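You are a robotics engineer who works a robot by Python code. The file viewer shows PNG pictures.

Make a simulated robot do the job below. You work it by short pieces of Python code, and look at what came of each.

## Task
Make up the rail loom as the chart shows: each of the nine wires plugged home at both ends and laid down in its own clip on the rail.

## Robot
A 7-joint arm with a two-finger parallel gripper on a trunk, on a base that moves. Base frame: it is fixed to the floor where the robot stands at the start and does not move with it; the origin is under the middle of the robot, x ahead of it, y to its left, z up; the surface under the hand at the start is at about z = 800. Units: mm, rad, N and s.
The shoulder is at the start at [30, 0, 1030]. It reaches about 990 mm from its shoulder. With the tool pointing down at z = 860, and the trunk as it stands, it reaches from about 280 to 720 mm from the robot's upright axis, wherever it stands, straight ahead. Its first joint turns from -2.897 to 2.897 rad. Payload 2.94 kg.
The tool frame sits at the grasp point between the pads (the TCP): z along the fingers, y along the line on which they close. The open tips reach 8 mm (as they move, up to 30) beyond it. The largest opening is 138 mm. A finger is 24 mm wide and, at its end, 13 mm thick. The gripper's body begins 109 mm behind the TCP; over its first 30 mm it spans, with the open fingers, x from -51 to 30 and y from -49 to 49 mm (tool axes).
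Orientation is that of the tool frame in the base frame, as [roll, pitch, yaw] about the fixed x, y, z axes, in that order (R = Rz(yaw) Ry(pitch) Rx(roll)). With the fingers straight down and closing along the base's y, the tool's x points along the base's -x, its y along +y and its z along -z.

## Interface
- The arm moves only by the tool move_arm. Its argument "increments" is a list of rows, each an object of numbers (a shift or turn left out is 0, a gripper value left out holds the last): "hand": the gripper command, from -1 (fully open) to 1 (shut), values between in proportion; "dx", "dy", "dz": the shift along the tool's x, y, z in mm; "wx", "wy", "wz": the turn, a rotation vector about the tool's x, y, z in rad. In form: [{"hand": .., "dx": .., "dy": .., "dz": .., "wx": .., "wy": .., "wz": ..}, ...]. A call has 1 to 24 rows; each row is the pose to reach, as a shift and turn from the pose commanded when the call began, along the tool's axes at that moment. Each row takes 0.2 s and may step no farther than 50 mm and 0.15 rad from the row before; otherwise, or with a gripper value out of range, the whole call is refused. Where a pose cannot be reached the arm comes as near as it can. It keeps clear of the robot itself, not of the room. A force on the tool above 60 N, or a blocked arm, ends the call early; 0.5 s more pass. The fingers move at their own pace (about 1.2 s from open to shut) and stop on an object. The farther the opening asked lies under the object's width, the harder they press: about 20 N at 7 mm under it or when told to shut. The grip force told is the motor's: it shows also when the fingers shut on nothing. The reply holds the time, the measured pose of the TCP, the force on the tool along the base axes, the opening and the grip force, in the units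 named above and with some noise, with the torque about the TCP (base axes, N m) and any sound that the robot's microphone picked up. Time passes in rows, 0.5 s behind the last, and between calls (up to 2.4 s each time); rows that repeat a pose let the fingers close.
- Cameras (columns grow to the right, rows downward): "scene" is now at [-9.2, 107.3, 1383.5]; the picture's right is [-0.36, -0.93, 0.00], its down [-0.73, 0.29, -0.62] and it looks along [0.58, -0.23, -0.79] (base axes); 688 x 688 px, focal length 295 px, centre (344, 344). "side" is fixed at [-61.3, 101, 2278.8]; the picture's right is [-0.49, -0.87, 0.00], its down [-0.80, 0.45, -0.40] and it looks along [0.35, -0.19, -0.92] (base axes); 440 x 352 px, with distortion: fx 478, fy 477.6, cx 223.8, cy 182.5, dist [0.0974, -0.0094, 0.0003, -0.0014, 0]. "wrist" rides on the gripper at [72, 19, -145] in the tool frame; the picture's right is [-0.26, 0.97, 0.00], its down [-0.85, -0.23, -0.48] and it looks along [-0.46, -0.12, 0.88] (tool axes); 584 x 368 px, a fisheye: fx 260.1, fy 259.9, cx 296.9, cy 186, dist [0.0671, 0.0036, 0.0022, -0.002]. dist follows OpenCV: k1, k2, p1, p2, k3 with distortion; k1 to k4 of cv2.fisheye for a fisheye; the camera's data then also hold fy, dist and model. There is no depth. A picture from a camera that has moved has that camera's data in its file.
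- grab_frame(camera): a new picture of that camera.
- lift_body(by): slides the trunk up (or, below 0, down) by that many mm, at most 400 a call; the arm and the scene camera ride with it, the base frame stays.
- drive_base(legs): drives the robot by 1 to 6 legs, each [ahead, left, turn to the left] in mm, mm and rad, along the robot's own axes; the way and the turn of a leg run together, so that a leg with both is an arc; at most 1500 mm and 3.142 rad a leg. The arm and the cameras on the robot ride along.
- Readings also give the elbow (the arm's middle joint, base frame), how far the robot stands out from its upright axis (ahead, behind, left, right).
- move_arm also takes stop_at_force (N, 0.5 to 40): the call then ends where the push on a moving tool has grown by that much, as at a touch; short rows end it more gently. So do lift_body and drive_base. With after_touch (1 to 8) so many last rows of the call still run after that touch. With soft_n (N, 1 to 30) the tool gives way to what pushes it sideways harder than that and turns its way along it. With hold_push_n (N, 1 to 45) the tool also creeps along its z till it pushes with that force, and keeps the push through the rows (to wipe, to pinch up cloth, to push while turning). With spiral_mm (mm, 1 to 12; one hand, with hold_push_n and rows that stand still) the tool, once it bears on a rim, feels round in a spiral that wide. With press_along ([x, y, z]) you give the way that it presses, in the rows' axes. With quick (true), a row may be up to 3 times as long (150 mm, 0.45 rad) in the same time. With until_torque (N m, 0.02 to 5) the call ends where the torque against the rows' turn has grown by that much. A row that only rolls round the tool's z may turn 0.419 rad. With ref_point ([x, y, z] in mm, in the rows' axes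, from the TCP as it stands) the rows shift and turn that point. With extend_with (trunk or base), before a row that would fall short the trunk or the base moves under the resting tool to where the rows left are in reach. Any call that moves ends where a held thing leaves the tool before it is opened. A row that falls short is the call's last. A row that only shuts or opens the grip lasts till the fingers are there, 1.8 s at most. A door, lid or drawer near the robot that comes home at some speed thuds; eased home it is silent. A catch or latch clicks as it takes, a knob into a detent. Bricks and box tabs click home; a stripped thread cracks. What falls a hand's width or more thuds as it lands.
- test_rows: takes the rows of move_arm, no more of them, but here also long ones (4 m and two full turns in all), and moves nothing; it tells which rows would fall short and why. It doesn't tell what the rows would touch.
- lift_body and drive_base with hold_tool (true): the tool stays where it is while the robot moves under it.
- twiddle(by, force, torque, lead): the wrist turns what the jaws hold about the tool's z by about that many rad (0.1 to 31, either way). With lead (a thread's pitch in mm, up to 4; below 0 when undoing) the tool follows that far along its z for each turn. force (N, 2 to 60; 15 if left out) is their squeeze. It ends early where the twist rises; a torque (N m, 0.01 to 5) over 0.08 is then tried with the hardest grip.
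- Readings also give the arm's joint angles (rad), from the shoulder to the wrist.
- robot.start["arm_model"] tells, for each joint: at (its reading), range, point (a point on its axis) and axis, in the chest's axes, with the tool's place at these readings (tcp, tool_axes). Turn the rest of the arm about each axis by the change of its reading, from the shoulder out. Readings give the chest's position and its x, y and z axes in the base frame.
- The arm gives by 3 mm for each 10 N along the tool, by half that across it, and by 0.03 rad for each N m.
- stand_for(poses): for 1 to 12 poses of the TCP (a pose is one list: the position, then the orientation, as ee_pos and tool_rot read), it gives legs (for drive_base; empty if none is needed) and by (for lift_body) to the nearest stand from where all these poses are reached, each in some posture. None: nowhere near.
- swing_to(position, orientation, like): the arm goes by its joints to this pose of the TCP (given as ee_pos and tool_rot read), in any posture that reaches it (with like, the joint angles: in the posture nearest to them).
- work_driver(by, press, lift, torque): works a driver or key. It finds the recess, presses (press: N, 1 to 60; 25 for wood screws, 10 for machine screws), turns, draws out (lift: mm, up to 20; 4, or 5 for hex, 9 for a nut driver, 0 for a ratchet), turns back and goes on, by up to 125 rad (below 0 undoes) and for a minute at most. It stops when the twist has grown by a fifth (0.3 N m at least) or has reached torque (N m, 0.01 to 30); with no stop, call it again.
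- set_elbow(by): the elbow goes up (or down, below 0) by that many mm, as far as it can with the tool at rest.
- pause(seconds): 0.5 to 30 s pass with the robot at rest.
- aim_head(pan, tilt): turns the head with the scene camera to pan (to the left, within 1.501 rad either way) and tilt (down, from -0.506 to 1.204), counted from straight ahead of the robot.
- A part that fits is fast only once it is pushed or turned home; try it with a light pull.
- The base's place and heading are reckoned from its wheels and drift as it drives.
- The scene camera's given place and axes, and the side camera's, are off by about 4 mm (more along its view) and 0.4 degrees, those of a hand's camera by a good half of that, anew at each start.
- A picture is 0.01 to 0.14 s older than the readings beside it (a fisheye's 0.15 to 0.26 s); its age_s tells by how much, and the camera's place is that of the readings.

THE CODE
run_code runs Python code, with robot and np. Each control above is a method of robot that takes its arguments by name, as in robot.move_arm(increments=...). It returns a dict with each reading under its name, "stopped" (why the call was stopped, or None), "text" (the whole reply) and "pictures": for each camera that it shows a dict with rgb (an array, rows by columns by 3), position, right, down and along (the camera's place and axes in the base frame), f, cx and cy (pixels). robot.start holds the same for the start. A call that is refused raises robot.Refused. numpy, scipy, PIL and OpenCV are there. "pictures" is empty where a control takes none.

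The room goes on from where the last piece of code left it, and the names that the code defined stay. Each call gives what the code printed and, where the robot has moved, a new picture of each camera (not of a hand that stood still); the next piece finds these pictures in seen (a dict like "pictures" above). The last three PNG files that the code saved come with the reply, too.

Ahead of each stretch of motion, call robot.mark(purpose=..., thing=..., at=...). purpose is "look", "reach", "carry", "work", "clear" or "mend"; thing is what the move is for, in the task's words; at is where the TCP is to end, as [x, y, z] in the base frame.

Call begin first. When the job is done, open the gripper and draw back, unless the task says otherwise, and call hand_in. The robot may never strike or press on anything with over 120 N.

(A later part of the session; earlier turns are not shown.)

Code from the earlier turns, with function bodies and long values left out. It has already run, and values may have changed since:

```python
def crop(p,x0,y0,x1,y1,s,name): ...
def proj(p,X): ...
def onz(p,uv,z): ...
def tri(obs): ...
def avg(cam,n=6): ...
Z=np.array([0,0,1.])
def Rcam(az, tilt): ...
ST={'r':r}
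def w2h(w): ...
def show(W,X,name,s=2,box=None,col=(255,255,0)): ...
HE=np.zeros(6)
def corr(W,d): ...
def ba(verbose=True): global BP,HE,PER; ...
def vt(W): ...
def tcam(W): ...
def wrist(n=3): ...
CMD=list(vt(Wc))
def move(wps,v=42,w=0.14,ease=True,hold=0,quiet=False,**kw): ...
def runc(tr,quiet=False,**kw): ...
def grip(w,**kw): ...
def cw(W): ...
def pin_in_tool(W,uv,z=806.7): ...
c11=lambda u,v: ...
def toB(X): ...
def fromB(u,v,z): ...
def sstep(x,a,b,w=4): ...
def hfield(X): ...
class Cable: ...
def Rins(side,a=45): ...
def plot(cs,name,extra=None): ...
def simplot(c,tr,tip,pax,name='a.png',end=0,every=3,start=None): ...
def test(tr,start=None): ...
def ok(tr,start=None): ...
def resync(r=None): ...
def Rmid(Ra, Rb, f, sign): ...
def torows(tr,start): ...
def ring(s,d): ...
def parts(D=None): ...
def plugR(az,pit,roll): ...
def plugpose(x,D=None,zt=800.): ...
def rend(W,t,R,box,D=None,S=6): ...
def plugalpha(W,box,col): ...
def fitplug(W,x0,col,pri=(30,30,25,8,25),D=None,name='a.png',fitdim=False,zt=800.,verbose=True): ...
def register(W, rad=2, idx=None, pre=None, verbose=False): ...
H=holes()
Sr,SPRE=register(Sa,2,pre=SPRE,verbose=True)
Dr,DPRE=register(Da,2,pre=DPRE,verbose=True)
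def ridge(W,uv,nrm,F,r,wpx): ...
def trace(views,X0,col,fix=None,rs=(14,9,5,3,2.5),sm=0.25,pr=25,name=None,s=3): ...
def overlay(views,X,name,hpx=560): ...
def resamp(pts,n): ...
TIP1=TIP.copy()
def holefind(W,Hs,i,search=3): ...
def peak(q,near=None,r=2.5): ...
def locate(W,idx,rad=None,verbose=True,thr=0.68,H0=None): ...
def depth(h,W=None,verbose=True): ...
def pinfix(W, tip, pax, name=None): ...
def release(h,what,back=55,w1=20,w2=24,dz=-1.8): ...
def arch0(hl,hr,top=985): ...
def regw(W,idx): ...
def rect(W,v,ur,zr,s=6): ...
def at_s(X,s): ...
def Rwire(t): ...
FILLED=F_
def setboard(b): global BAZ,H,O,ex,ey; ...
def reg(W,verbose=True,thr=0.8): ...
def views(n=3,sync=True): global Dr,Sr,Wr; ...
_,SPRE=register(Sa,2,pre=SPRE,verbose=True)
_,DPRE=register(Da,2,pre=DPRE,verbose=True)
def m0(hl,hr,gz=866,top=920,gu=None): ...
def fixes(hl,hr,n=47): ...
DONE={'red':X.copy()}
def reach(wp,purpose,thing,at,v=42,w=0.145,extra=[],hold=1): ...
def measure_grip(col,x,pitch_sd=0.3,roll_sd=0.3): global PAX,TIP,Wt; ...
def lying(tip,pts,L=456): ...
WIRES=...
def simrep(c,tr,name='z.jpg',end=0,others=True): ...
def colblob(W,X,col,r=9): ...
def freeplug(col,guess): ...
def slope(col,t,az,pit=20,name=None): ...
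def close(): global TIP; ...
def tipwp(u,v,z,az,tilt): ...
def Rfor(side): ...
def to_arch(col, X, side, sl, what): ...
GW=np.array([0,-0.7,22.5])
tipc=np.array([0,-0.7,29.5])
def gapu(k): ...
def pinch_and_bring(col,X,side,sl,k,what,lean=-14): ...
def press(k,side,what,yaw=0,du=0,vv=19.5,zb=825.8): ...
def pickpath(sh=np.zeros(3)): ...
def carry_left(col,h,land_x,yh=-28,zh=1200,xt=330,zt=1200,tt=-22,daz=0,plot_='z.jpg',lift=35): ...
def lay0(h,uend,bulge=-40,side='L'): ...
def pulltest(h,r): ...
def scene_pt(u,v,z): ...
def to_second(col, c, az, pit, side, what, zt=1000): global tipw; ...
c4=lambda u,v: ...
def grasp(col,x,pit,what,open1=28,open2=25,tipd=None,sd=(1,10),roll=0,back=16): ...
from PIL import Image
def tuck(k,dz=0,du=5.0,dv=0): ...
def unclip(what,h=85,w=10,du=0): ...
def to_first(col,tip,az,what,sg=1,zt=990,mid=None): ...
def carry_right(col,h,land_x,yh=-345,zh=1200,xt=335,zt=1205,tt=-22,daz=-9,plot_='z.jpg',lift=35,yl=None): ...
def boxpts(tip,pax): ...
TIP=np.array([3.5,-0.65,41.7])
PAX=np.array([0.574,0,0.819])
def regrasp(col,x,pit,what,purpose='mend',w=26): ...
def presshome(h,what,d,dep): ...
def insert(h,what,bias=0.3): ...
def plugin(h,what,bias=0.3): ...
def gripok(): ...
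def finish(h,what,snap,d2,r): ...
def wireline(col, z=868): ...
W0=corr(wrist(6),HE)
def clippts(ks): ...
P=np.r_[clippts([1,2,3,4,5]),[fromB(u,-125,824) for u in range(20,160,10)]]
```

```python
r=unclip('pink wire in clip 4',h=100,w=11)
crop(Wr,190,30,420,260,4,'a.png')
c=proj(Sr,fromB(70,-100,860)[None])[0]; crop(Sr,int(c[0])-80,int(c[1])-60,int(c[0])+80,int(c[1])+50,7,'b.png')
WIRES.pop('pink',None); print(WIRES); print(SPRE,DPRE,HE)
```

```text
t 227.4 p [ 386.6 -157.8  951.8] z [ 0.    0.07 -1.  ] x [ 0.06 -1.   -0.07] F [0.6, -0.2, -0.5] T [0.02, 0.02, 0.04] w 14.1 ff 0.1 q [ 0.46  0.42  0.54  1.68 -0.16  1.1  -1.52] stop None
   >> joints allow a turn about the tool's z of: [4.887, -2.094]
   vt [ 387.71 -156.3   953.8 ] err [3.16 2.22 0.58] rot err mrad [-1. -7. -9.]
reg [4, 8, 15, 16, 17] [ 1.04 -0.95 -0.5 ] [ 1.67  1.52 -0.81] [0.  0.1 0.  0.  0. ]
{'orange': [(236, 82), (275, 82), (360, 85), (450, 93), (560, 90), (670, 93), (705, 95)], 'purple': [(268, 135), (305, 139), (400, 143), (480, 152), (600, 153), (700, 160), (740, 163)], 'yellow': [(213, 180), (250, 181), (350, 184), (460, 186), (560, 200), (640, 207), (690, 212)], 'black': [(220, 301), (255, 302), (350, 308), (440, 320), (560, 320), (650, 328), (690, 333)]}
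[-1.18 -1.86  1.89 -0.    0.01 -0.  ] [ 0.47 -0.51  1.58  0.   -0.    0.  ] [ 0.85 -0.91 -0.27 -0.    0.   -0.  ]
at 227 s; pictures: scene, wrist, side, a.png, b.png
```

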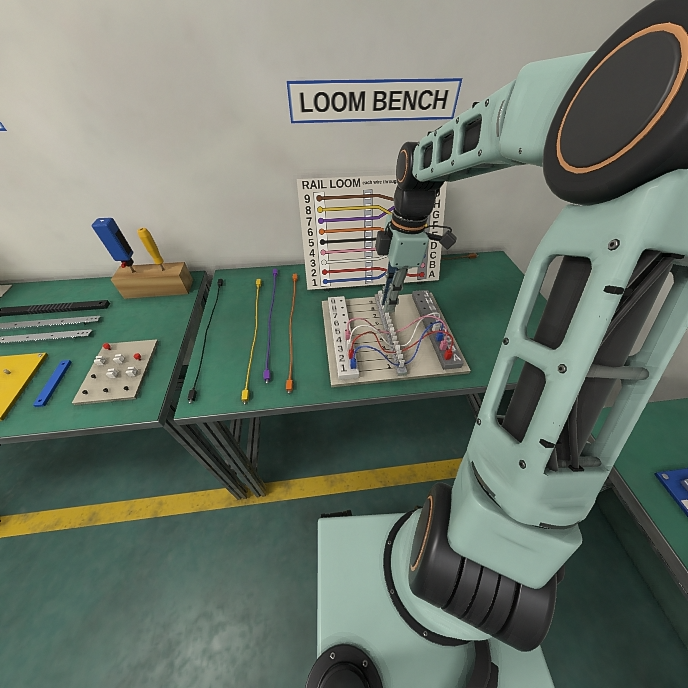

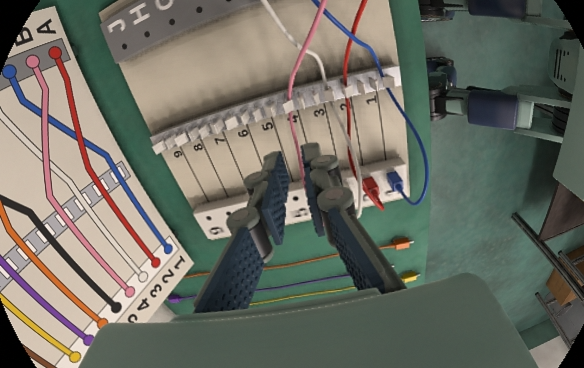

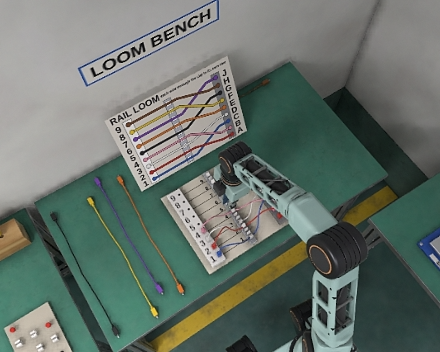

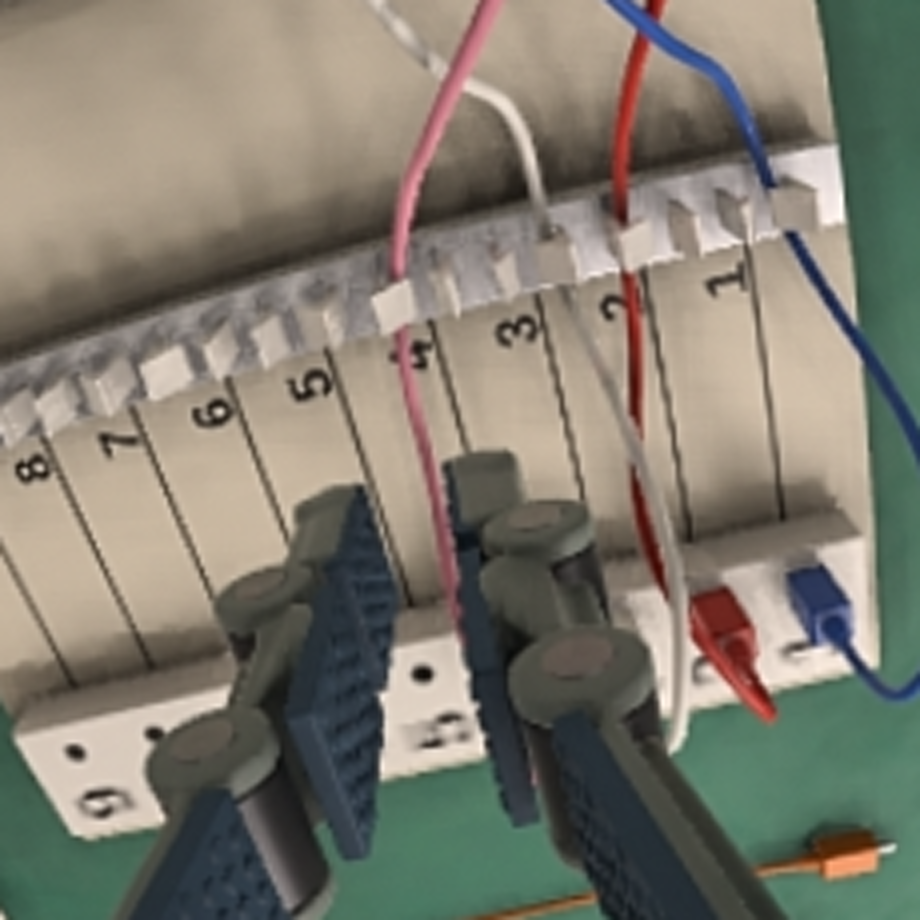

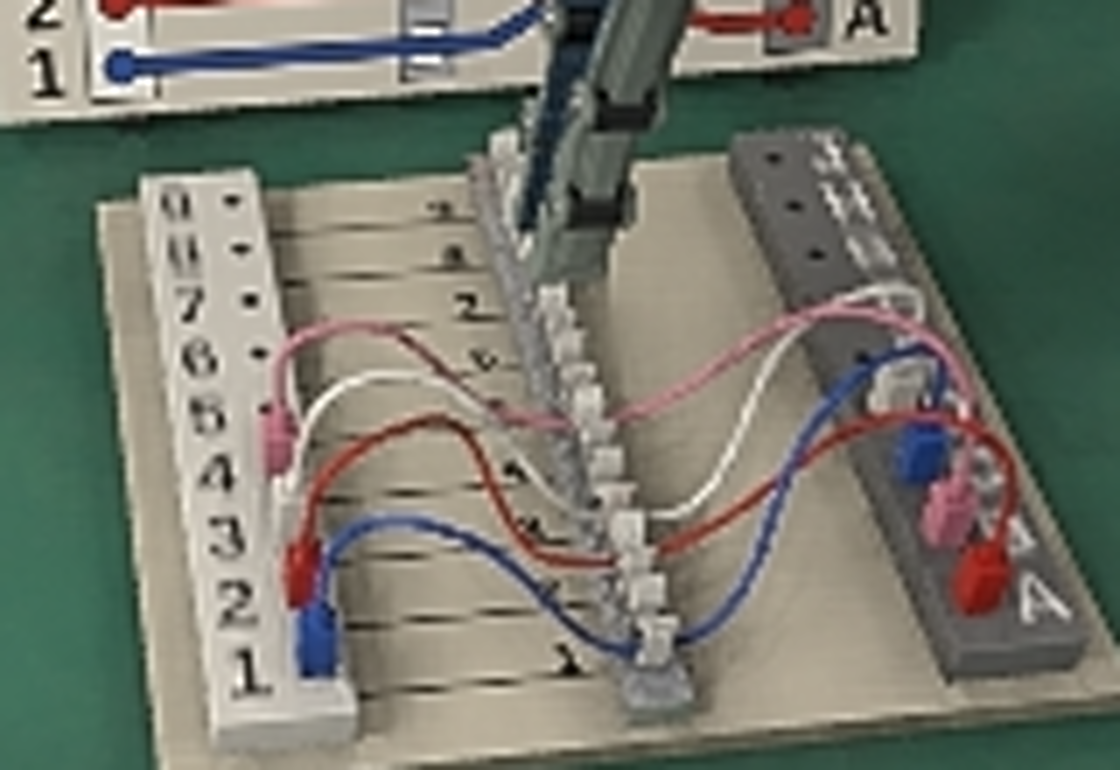

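```python
X0=resamp([H[3]-9*Z,H[3]+12*Z,H[3]+33*Z,fromB(90,-10,893),fromB(88,-38,900),fromB(90,-68,868),fromB(95,-95,843),fromB(95,-115,840),fromB(85,-140,860),fromB(62,-170,905),fromB(42,-200,922),fromB(32,-224,898),H[10]+33*Z,H[10]+12*Z,H[10]-9*Z],61)
Xp,cnt=trace([Sr,Dr,Wr],X0,'pink',fix={0:H[3]-9*Z,-1:H[10]-9*Z},rs=(9,6,4,3),name='c.png'); DONE['pink']=Xp; print(toB(Xp)[::3].round().tolist())
T0=np.array([12.5,-0.6,46.])
def tw(X,az,tilt): R=Rcam(az,tilt); return (np.array(X,float)-R@T0,R,20)
def seqs(col,hl,hr,land):
    t=np.r_[WIRES[col][0],806.5]
    a=[tw([330,-60,980],230,10),tw(t+[0,0,40],182,40),tw(t,182,45),tw(t+[20,0,200],182,-5),tw([330,t[1],1160],190,-22),tw([fromB(land,0,0)[0],-10,1160],262,-28),tw((H[hr]+[0,120,220]),270,-37),tw(H[hr]+15*Z,274,-45),tw(H[hr]-15*Z,274,-45),tw(H[hr]+[0,-40,40],274,-45)]
    b=[tw(fromB(land,-100,970),180,0),tw(fromB(land,60,900),80,18),tw(fromB(land,95,802),60,21),tw(fromB(land,85,945),70,2),tw(fromB(30*hl+40,42,985),88,-26),tw(H[hl]+15*Z,94,-45),tw(H[hl]-15*Z,94,-45),tw(H[hl]+[0,40,40],94,-45),tw(fromB(30*hl+20,-110,980),94,20),tw(fromB(30*hl,-125,808),94,-4)]
    return a,b
def emu(seq,b):
    s=np.r_[np.array(b)-[-133.6,-154.5],0]; r=robot.test_rows(increments=torows([(p-s,R,w) for p,R,w in seq],tuple(CMD))); return r['text']
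for b in [(-70,-155),(-45,-155),(-45,-120),(-20,-155)]:
    print('BASE',b)
    for col,hl,hr,land in [('black',4,15,215),('orange',5,13,215),('purple',6,17,255),('yellow',7,14,255)]:
        a,bb=seqs(col,hl,hr,land); print(' ',col,emu(a,b)[:130],'|',emu(bb,b)[:130])
    print('  brown',emu([tw([500,-400,950],300,20),tw([740,-520,850],322,42),tw([776,-545,806.5],322,45),tw([770,-570,1000],322,35),tw([740,-590,1190],322,25)],b)[:150])
```

```text
[[90.0, 1.0, 822.0], [87.0, 0.0, 847.0], [87.0, 1.0, 869.0], [91.0, -2.0, 888.0], [95.0, -19.0, 895.0], [98.0, -40.0, 887.0], [99.0, -56.0, 871.0], [98.0, -70.0, 854.0], [98.0, -88.0, 839.0], [96.0, -112.0, 834.0], [88.0, -133.0, 845.0], [81.0, -148.0, 865.0], [74.0, -158.0, 886.0], [68.0, -168.0, 906.0], [59.0, -181.0, 919.0], [47.0, -199.0, 923.0], [38.0, -216.0, 909.0], [33.0, -225.0, 888.0], [31.0, -228.0, 866.0], [31.0, -227.0, 844.0], [30.0, -229.0, 822.0]]
BASE (-70, -155)
  black every row is in reach | every row is in reach
  orange every row is in reach | every row is in reach
  purple every row is in reach | every row is in reach
  yellow every row is in reach | every row is in reach
  brown would fall short: row 4, 5 (row 4: the arm is stretched; short by 80.0 mm and 0.07 rad; no clear posture reaches the last pose from here; it does with
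BASE (-45, -155)
  black every row is in reach | every row is in reach
  orange every row is in reach | every row is in reach
  purple every row is in reach | every row is in reach
  yellow every row is in reach | every row is in reach
  brown would fall short: row 4, 5 (row 4: the arm is stretched; short by 32.0 mm and 0.017 rad; no clear posture reaches the last pose from here; it does wit
BASE (-45, -120)
  black every row is in reach | every row is in reach
  orange every row is in reach | every row is in reach
  purple every row is in reach | every row is in reach
  yellow every row is in reach | every row is in reach
  brown would fall short: row 4, 5 (row 4: the arm is stretched; short by 62.0 mm and 0.052 rad; no clear posture reaches the last pose from here; it does wit
BASE (-20, -155)
  black every row is in reach | every row is in reach
  orange every row is in reach | every row is in reach
  purple every row is in reach | every row is in reach
  yellow every row is in reach | every row is in reach
  brown would fall short: row 5 (row 5: the arm is stretched; short by 194.0 mm and 0.175 rad; no clear posture reaches the last pose from here; it does with
at 227 s; pictures: scene, wrist, side, c.png
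```

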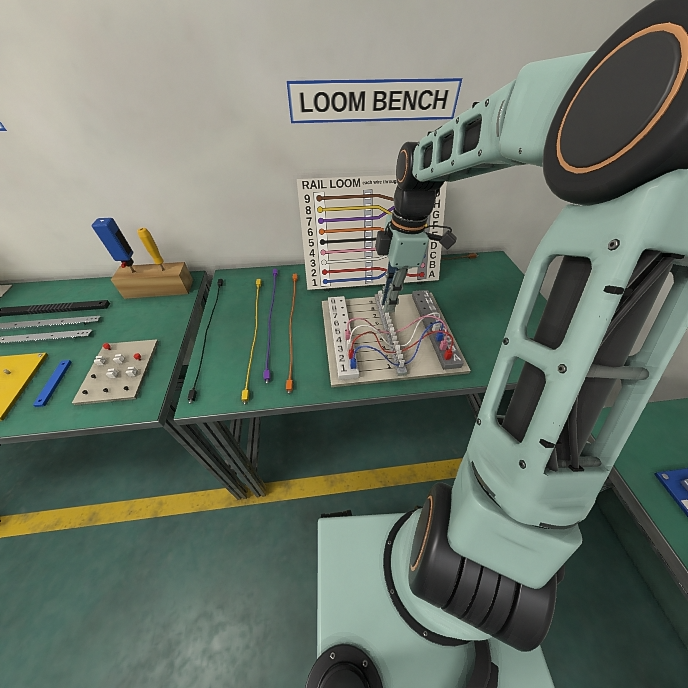

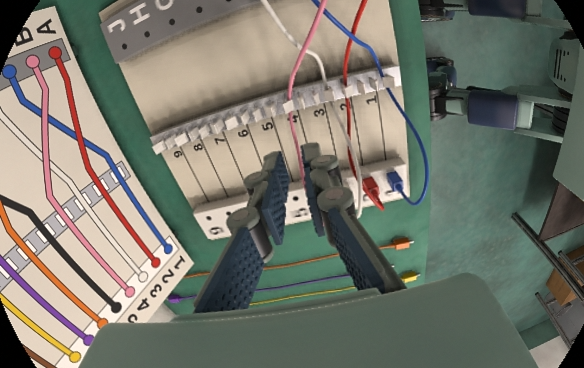

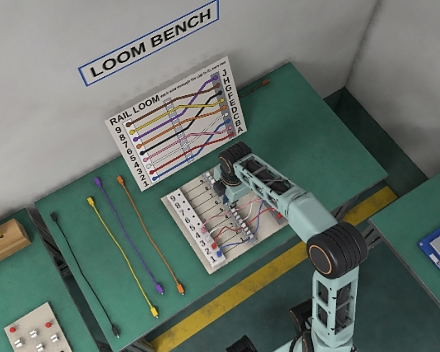

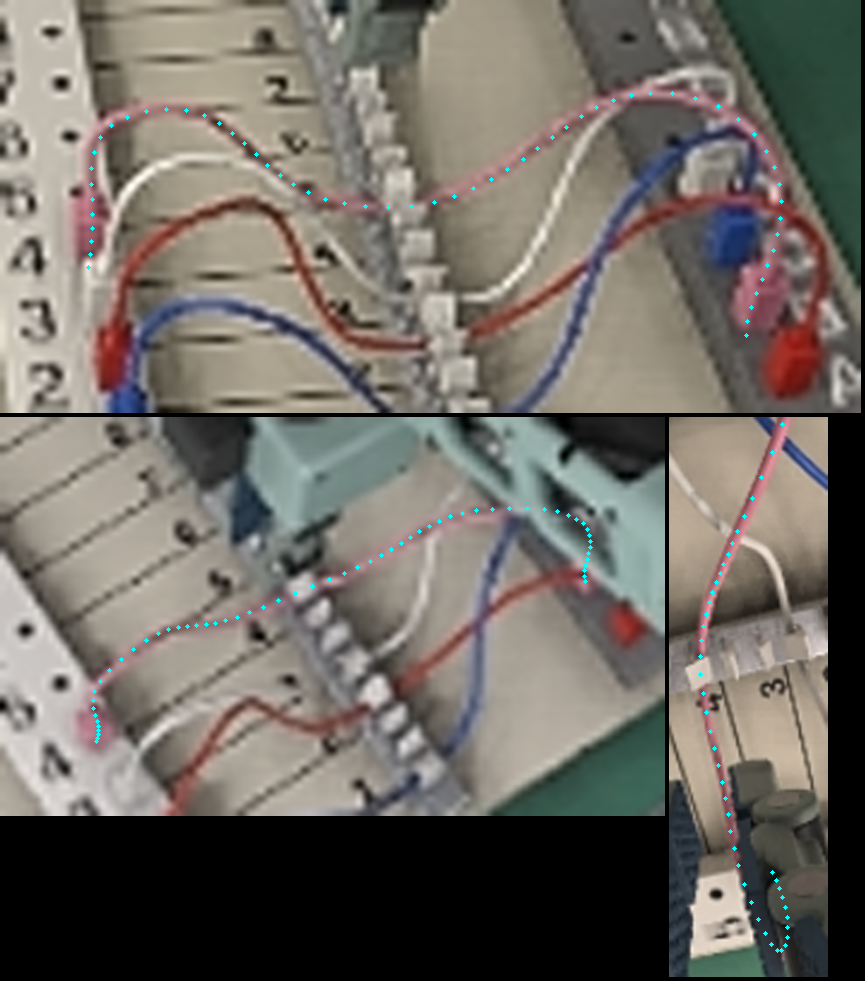

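```python
robot.mark(purpose='reach',thing='black wire and the far rows',at=(CMD[0]+[92,0,0]).round().tolist())
r=robot.drive_base(legs=[[92,0,0]]); ST['r']=r; print(r['text'][:900])
W=corr(wrist(6),HE); Hn,o=locate(W,range(18),thr=0.75); print(o.keys())
S=avg('scene',4); c,d=register(S,2,pre=SPRE,verbose=True); c,d=register(avg('side',4),2,pre=DPRE,verbose=True)
```

```text
clock: 228.7
ee_pos: [477.7, -158.8, 951.2]
tool_rot: [-3.136, 0.069, -1.512]
ft_force: [0.0, 0.0, 1.0]
wrist_torque: [0.0, 0.01, 0.04]
width: 14.1
finger_force: 0.0
joint angles: [0.459, 0.415, 0.539, 1.677, -0.157, 1.103, -1.52]
elbow: [150.0, -215.7, 1350.0]
trunk travel left (down, up): [-251.0, 203.0]
robot x, y, heading: [-41.5, -155.9, -0.005]
stands out: [568.0, 283.0, 283.0, 283.0]
chest position: [-42.5, -155.8, 1031.5]
chest axes: [[1.0, -0.002, -0.0001], [0.002, 1.0, 0.0], [0.0001, 0.0, 1.0]]
head pan, tilt: [-0.052, 0.85]
board shift [ 0.46 -0.35 -0.32] rot mrad [-0.01  0.17 -0.61] res {4: 0.0, 7: 0.0}
dict_keys([4, 7])
reg [4, 5, 6, 7, 8, 13, 14, 15, 16, 17] [-0.76 -0.33 -0.59] [-0.72  0.24  0.55] [0.1 0.1 0.1 0.1 0.1 0.1 0.  0.1 0.  0.1]
reg [4, 5, 6, 7, 8, 13, 14, 15, 16, 17] [-0.1  0.1 -0.5] [ 0.09  0.08 -0.32] [0.1 0.1 0.1 0.  0.1 0.  0.  0.1 1.3 3.3]
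at 229 s; pictures: scene, wrist, side
```

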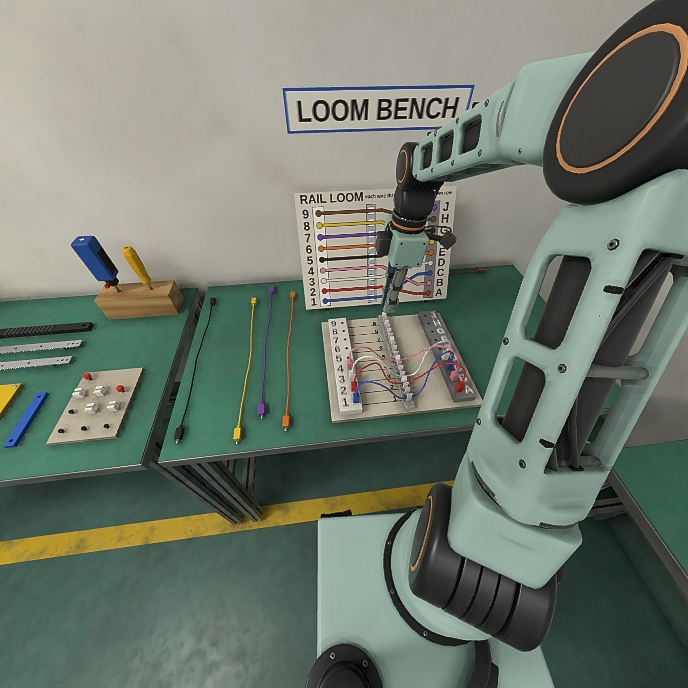

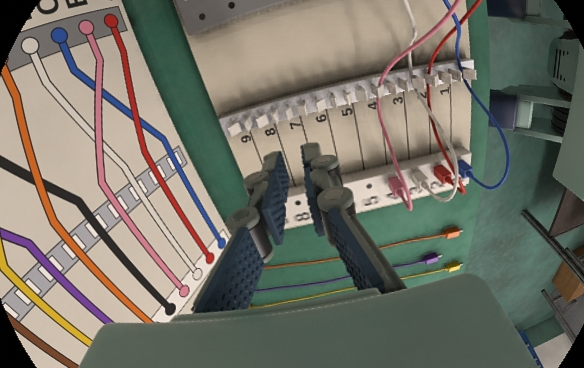

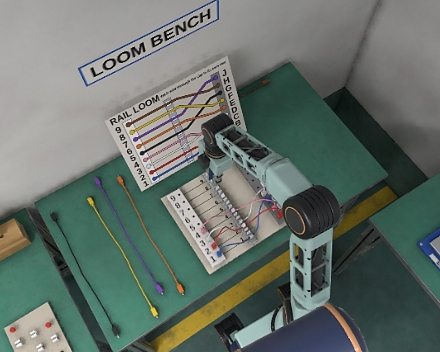

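```python
_,SPRE=register(S,2,pre=SPRE); views()
print(toB(CMD[0]), onz(Sr,np.array([177.5,443.]),806), onz(Sr,np.array([180.5,427.]),806))
out=to_first('black',np.array([220.,301]),182,'black wire, near plug',sg=1,zt=985); print(out[2])
```

```text
reg [4, 7] [ 0.33  0.24 -0.11] [-0.45  0.57 -0.29] [0. 0.]
[[ 184.94 -102.91  952.66]] [219.88 296.46 806.  ] [254.66 300.99 806.  ]
t 232.5 p [265.5 304.4 868.7] z [-0.64 -0.02 -0.77] x [-0.77 -0.02  0.64] F [0.5, -0.3, 0.3] T [-0.04, 0.0, 0.02] w 33.4 ff 0.0 q [-0.63  1.02  0.36  1.04  0.2   1.6   0.83] stop None
   >> joints allow a turn about the tool's z of: [2.443, -4.363]
   vt [265.17 305.16 868.35] err [ 3.69  2.05 -0.9 ] rot err mrad [-1. -1. -3.]
reg: too few holes
plug tip [220.78 300.07 806.36] az,pitch,roll [184.01  -0.05   0.93] dims [] cost 0.33
[220.78 300.07 184.01  -0.05   0.93]
at 233 s; pictures: scene, wrist, side, a.png, b.png
```

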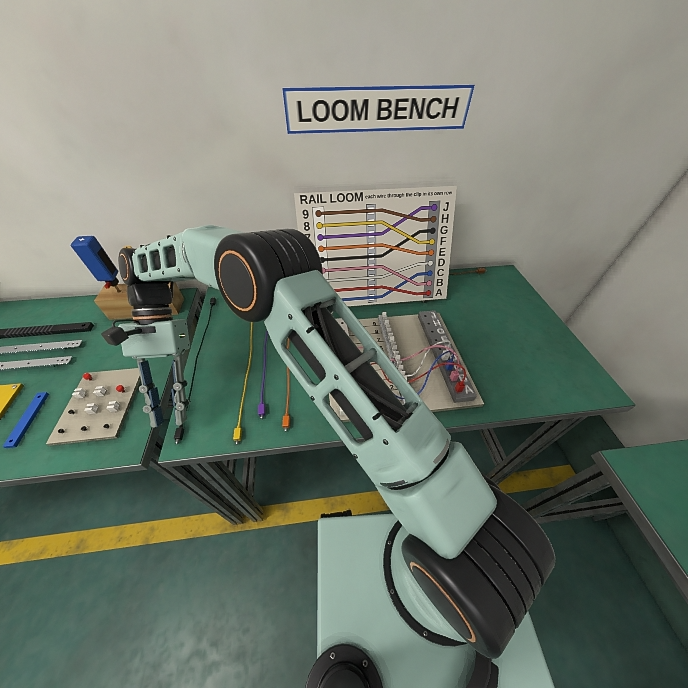

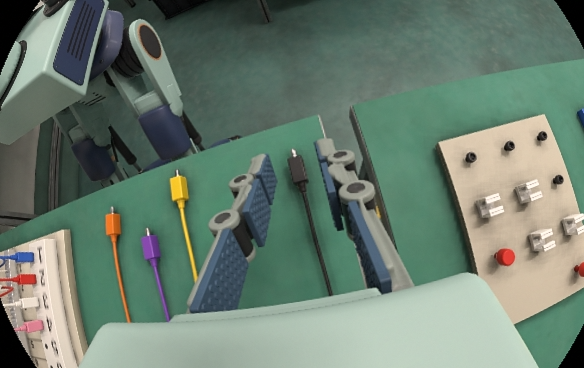

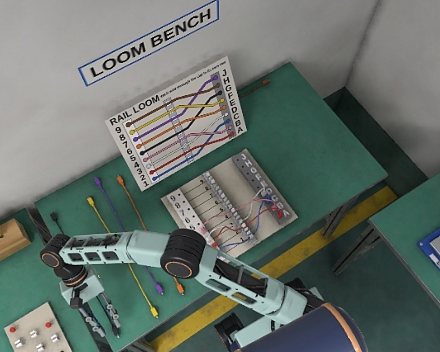

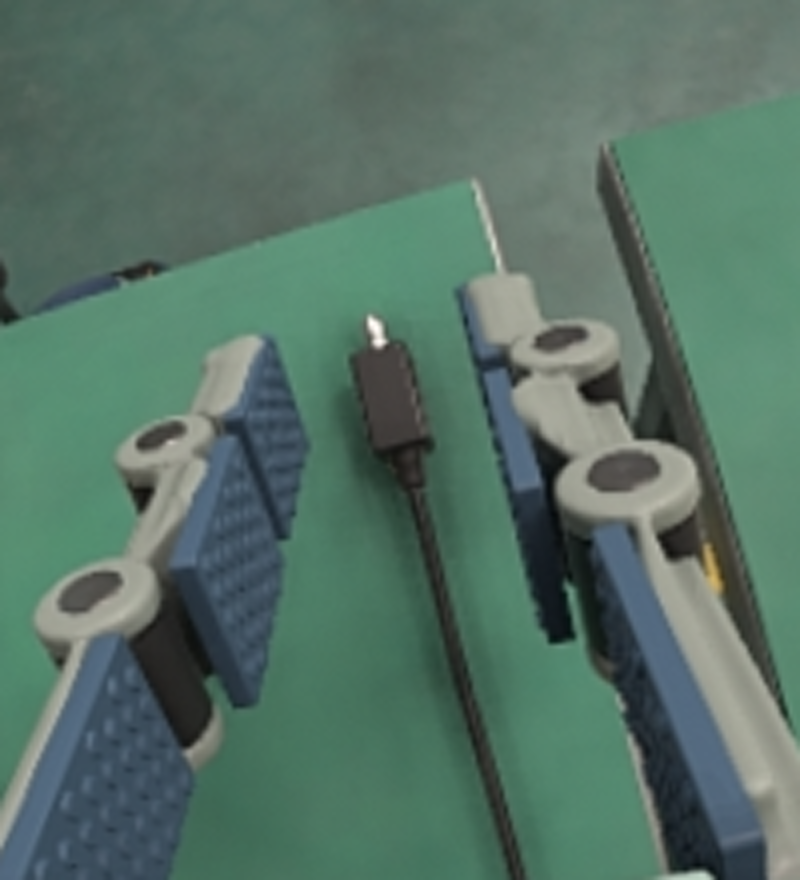

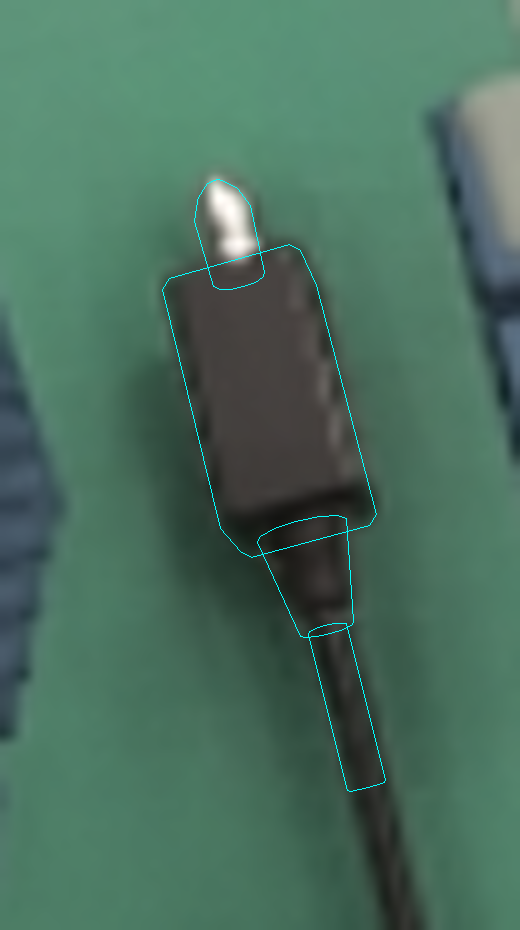

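```python
for col,az in [('orange',181),('purple',186),('yellow',182)]:
    try: o=fitplug(Wr,np.r_[WIRES[col][0],az,0,0],col,pri=(30,30,25,0.3,0.3),name=None)
    except Exception as e: print(col,e)
x=grasp('black',out[2],0,'black wire, near plug',tipd=TIP1,sd=(0.3,0.3))
if x is not None and gripok():
    r=close(); print(TIP,PAX)
    tr,good,pin=carry_left('black',15,485,yh=-8,xt=335,zt=1205,zh=1205,daz=9,plot_='a.png'); print(pin)
```

```text
plug tip [235.77  83.11 806.19] az,pitch,roll [182.     0.38  -0.03] dims [] cost 0.25
plug tip [266.76 135.67 805.98] az,pitch,roll [189.2    1.53   0.02] dims [] cost 0.36
plug tip [213.09 179.42 806.07] az,pitch,roll [184.34   0.99   0.02] dims [] cost 0.32
plug tip [220.78 300.08 806.35] az,pitch,roll [184.01  -0.01   0.98] dims [] cost 0.32
apex [[-8.0, 349.0, 802.0], [-8.0, 362.0, 802.0], [-8.0, 384.0, 802.0], [-8.0, 397.0, 802.0]]
t 234.3 p [263.9 299.2 828.9] z [-0.7  -0.04 -0.71] x [-0.71 -0.04  0.71] F [-0.3, -1.1, -0.1] T [0.01, -0.04, -0.02] w 25.0 ff 0.1 q [-0.62  1.14  0.37  0.96  0.21  1.65  0.78] stop None
   >> joints allow a turn about the tool's z of: [2.443, -4.189]
   vt [264.21 301.09 831.49] err [ 2.05 -2.55  0.39] rot err mrad [-5.  0. -9.]
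plug tip [220.87 300.53 806.51] az,pitch,roll [184.55  -0.14   1.97] dims [] cost 0.44
tip in tool [12.67  0.64 48.15] axis [ 0.71 -0.02  0.7 ] along 42.998435500696104 across -25.089692032472414
t 234.8 p [263.9 299.3 828.9] z [-0.7  -0.04 -0.71] x [-0.71 -0.04  0.71] F [0.0, -1.0, 0.3] T [-0.01, 0.01, 0.03] w 13.2 ff 19.2 q [-0.62  1.14  0.37  0.96  0.21  1.65  0.78] stop None
   >> mean force: [-0.05, 0.03, 0.19]
   >> joints allow a turn about the tool's z of: [2.443, -4.189]
   vt [264.17 301.07 831.41] err [ 2.02 -2.57  0.31] rot err mrad [-5.  0. -9.]
pin px shift along,across 1.25 -0.15 width px 6.0 -> [13.6  -0.66 48.43]
[13.6  -0.66 48.43] [0.71 0.   0.7 ]
every row is in reach 32
 tip track [(673, 330, 6), (657, 328, 7), (640, 327, 7), (615, 325, 5), (570, 321, 1), (497, 316, 1), (409, 310, 16), (441, 320, 20), (469, 300, 26), (488, 241, 31), (500, 166, 32), (499, 93, 19), (496, 65, 0), (496, 65, 1), (496, 66, 2), (496, 66, 2), (496, 66, 2)]
 free plug [495.  48. 809.] dir 86.0 u at L strip, rail, R strip 193.0 155.0 174.0
[ 480.79 -310.2   874.56]
at 235 s; pictures: scene, wrist, side, b.png, a.png
```

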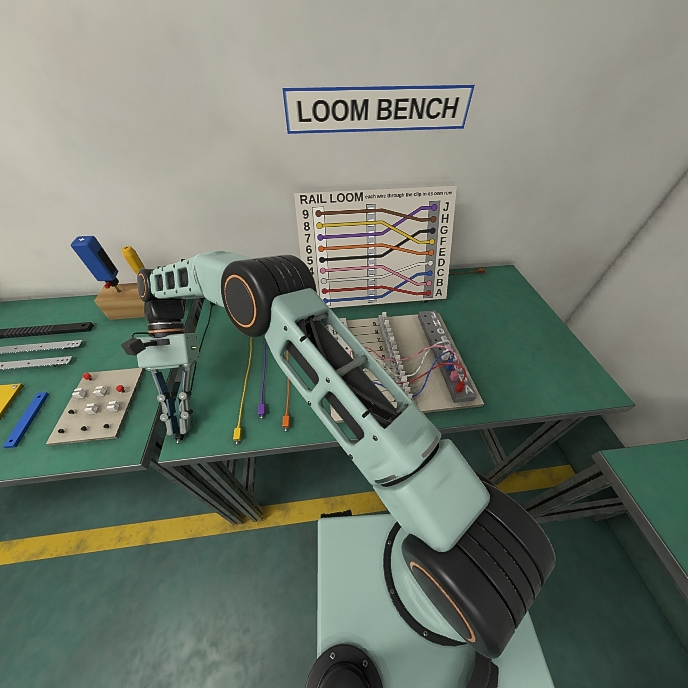

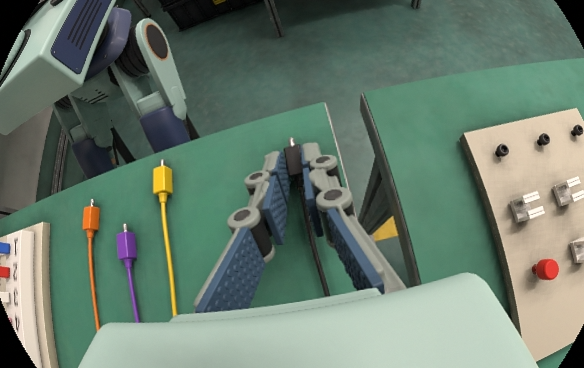

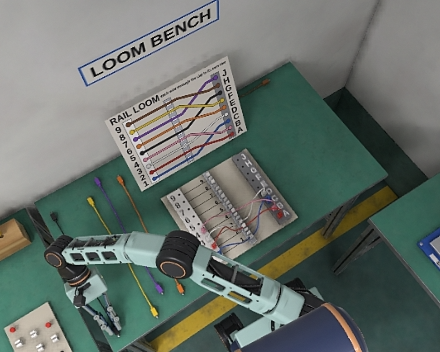

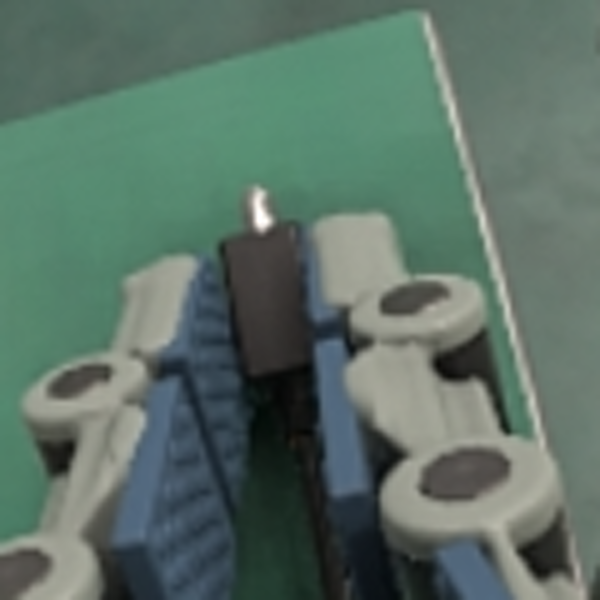

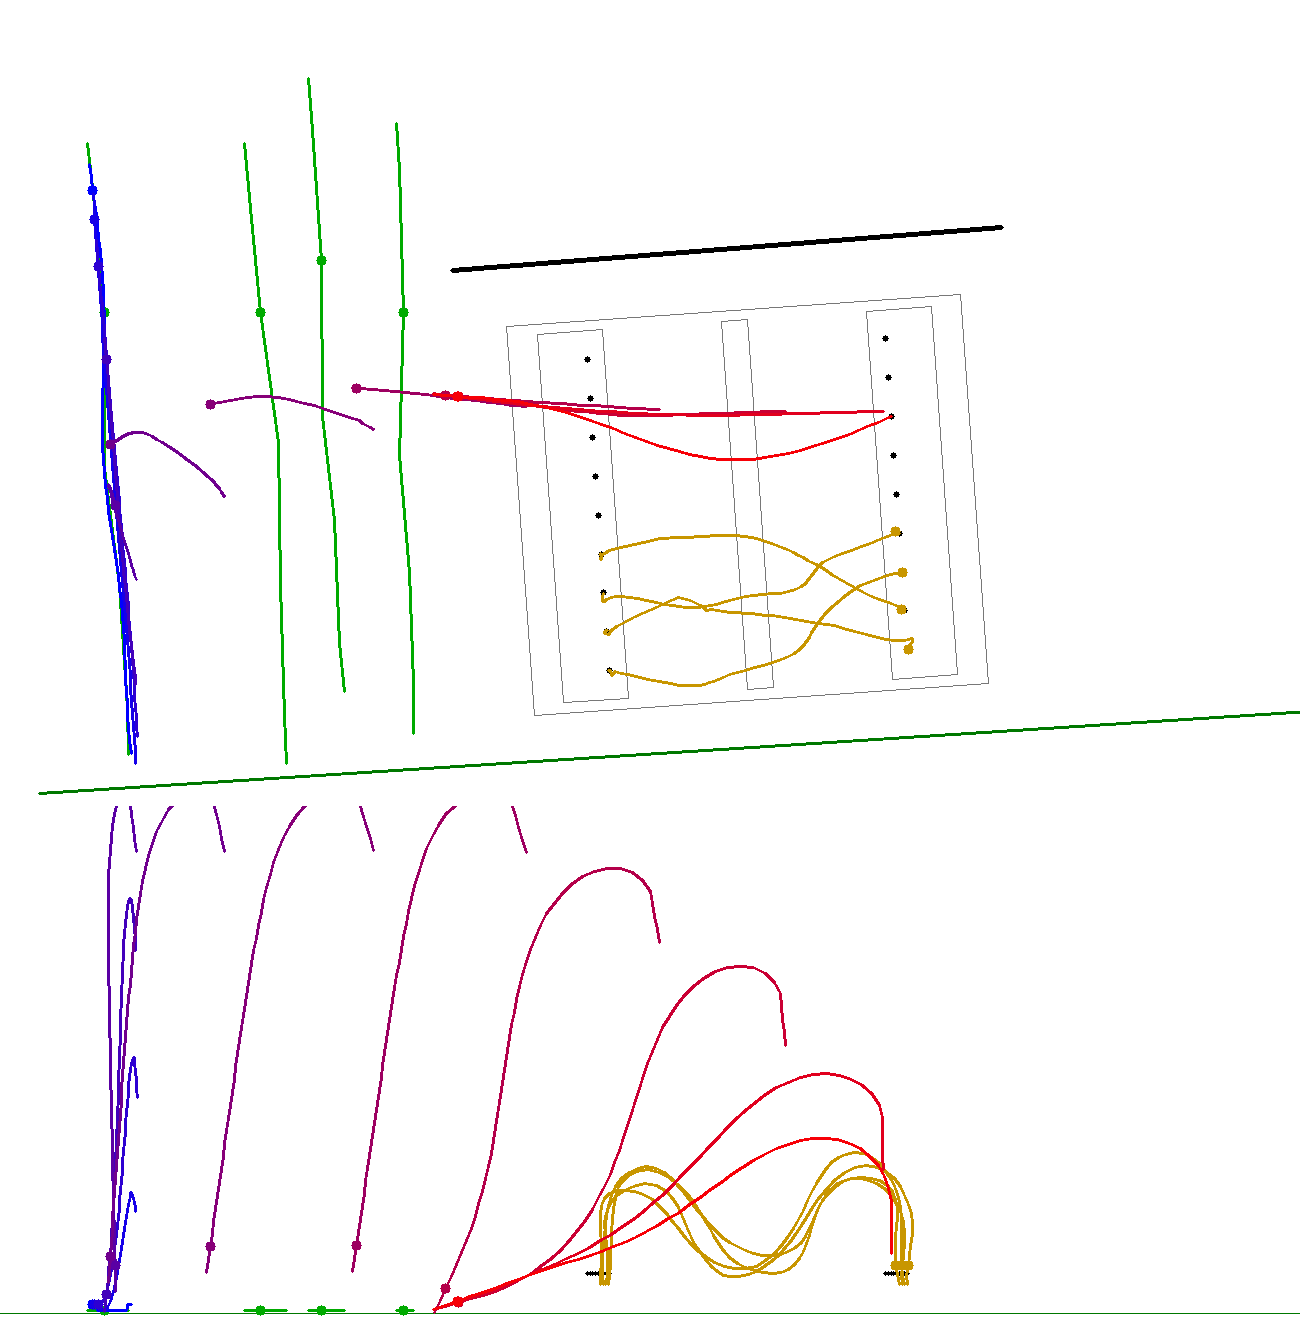

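```python
def hover(h,tr,pin,what,cu=150):
    robot.mark(purpose='carry',thing=what,at=(pin+[0,0,15]).round().tolist())
    r=runc(tr+[tr[-1]]); hoverlook(h,cu); return r
REF=[]
def hoverlook(h,cu=150):
    views(4); print(depth(h)); REF.append((h,Wr,set(FILLED)))
    p,R=vt(Wr); show(Wr,np.array([p+R@TIP,p+R@(TIP-9.4*PAX),p+R@(TIP-33.4*PAX)]),'a.png',6,(215,95,375,215))
    c=proj(Dr,fromB(cu,-80,830)[None])[0]; crop(Dr,int(c[0])-80,int(c[1])-60,int(c[0])+70,int(c[1])+60,7,'b.png')
    c=proj(Sr,fromB(cu-20,-80,850)[None])[0]; crop(Sr,int(c[0])-110,int(c[1])-65,int(c[0])+100,int(c[1])+75,5,'c.png')
WIRES['orange'][0]=(235.8,83); WIRES['purple'][0]=(266.8,135.6); WIRES['yellow'][0]=(213,179.5)
if good: r=hover(15,tr,pin,'black wire, first plug to socket G')
```

```text
t 242.3 p [ 477.9 -312.   889.7] z [-0.05  0.7  -0.71] x [ 0.04 -0.71 -0.7 ] F [-0.6, -0.1, 0.7] T [-0.02, 0.02, 0.01] w 13.2 ff 20.1 q [ 0.67  0.86  0.12  1.27  0.51  1.54 -2.36] stop None
   >> joints allow a turn about the tool's z of: [5.76, -1.571]
   vt [ 478.12 -310.89  889.44] err [-2.67 -0.7  -0.12] rot err mrad [-8.  4. -3.]
reg [4, 13, 14, 15, 16, 17] [-0.71 -0.13 -0.57] [ 0.18  0.92 -1.32] [0.  0.  0.  0.1 0.1 0.1]
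board shift [1.02 0.8  0.34] rot mrad [-0.23  3.63 -5.58] res {13: 0.0, 14: 0.1, 15: 0.1, 16: 0.1, 17: 0.1}
[  3.81   1.84 -14.48]
at 242 s; pictures: scene, wrist, side, a.png, b.png, c.png
```

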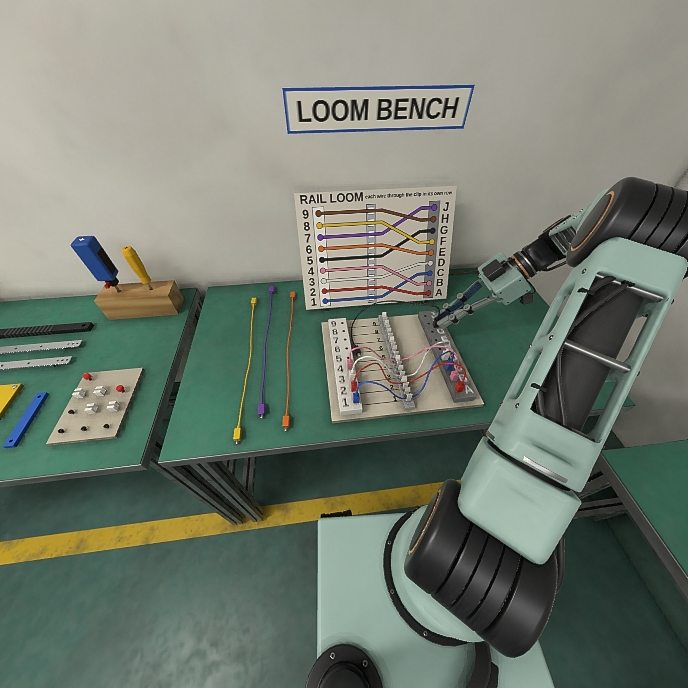

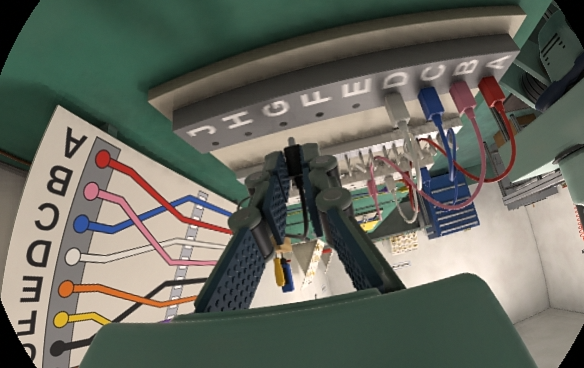

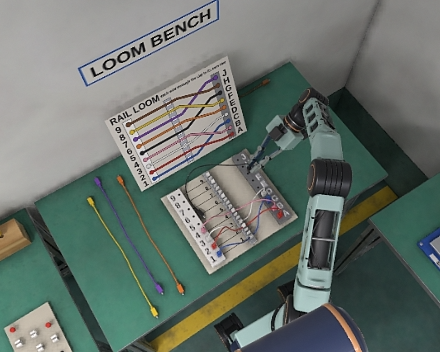

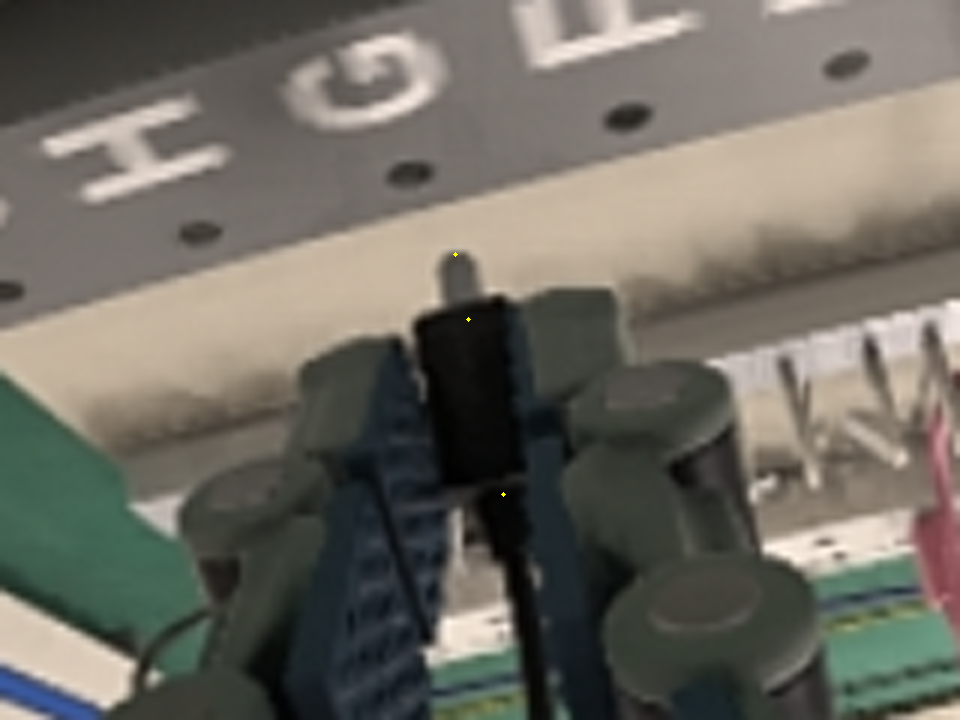

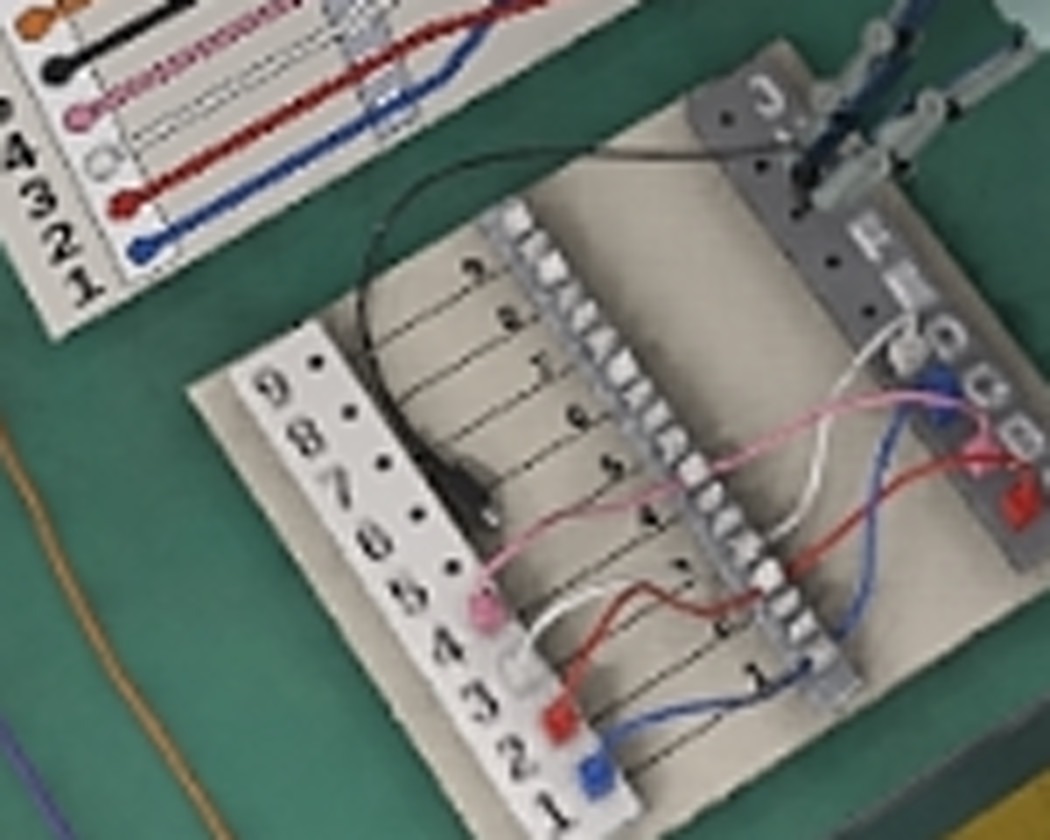

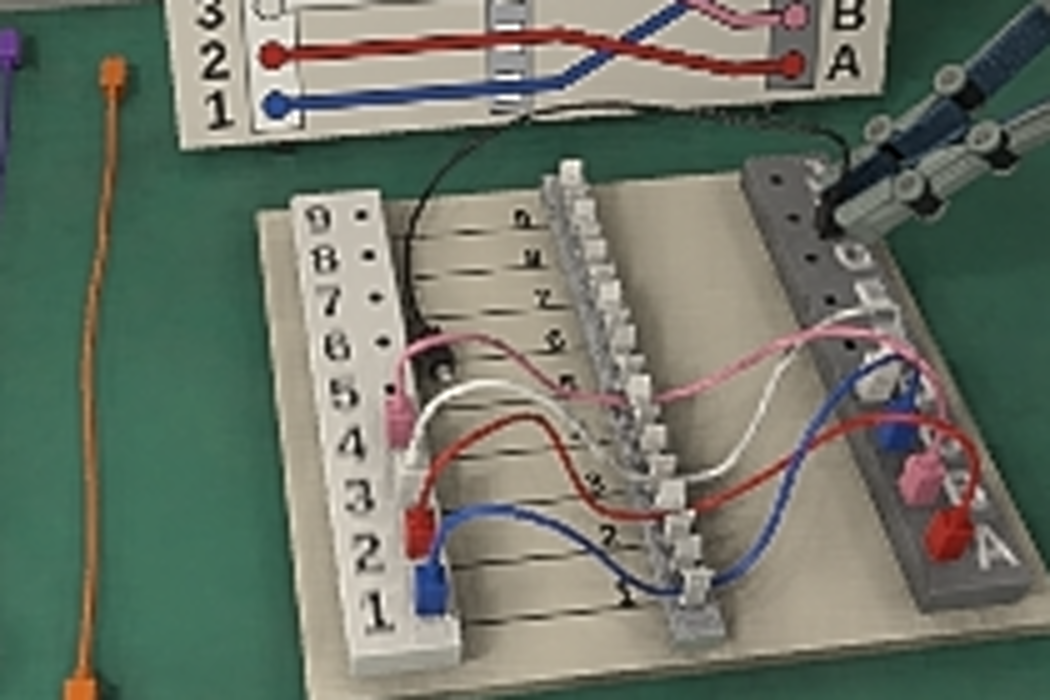

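```python
def cS(x,y): # pixel of crop c.png -> scene pixel
    c=proj(Sr,fromB(130,-80,850)[None])[0]; return np.array([int(c[0])-110+(x+.5)/5-.5,int(c[1])-65+(y+.5)/5-.5])
def cD(x,y):
    c=proj(Dr,fromB(150,-80,830)[None])[0]; return np.array([int(c[0])-80+(x+.5)/7-.5,int(c[1])-60+(y+.5)/7-.5])
print(toB(tri([(Sr,cS(443,374)),(Dr,cD(490,520))])[0]),toB(tri([(Sr,cS(430,345)),(Dr,cD(465,488))])[0]))
p,R=vt(Wr); t=p+R@TIP
X0=resamp([t,t+20*Z,t+42*Z,fromB(195,-215,915),fromB(235,-170,905),fromB(275,-110,865),fromB(275,-60,835),fromB(235,-28,822),fromB(190,-20,820),fromB(155,-24,822),fromB(130,-28,824)],61)
X,cnt=trace([Sr,Dr],X0,'black',fix={0:t},rs=(14,9,5,3,2.5),name='a.png'); print(toB(X)[::3].round().tolist(), at_s(X,0)[2])
```

```text
[[131.95 -27.39 823.23]] [[151.45 -24.98 823.17]]
[[176.0, -231.0, 845.0], [179.0, -231.0, 871.0], [178.0, -232.0, 894.0], [185.0, -224.0, 911.0], [196.0, -209.0, 918.0], [206.0, -189.0, 914.0], [216.0, -170.0, 905.0], [229.0, -154.0, 896.0], [244.0, -139.0, 888.0], [259.0, -125.0, 880.0], [270.0, -110.0, 868.0], [279.0, -94.0, 854.0], [283.0, -75.0, 840.0], [278.0, -55.0, 828.0], [264.0, -38.0, 818.0], [244.0, -27.0, 812.0], [220.0, -21.0, 810.0], [195.0, -19.0, 813.0], [170.0, -19.0, 820.0], [144.0, -20.0, 829.0], [118.0, -20.0, 839.0]] 476.36969065757177
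at 242 s; pictures: a.png
```

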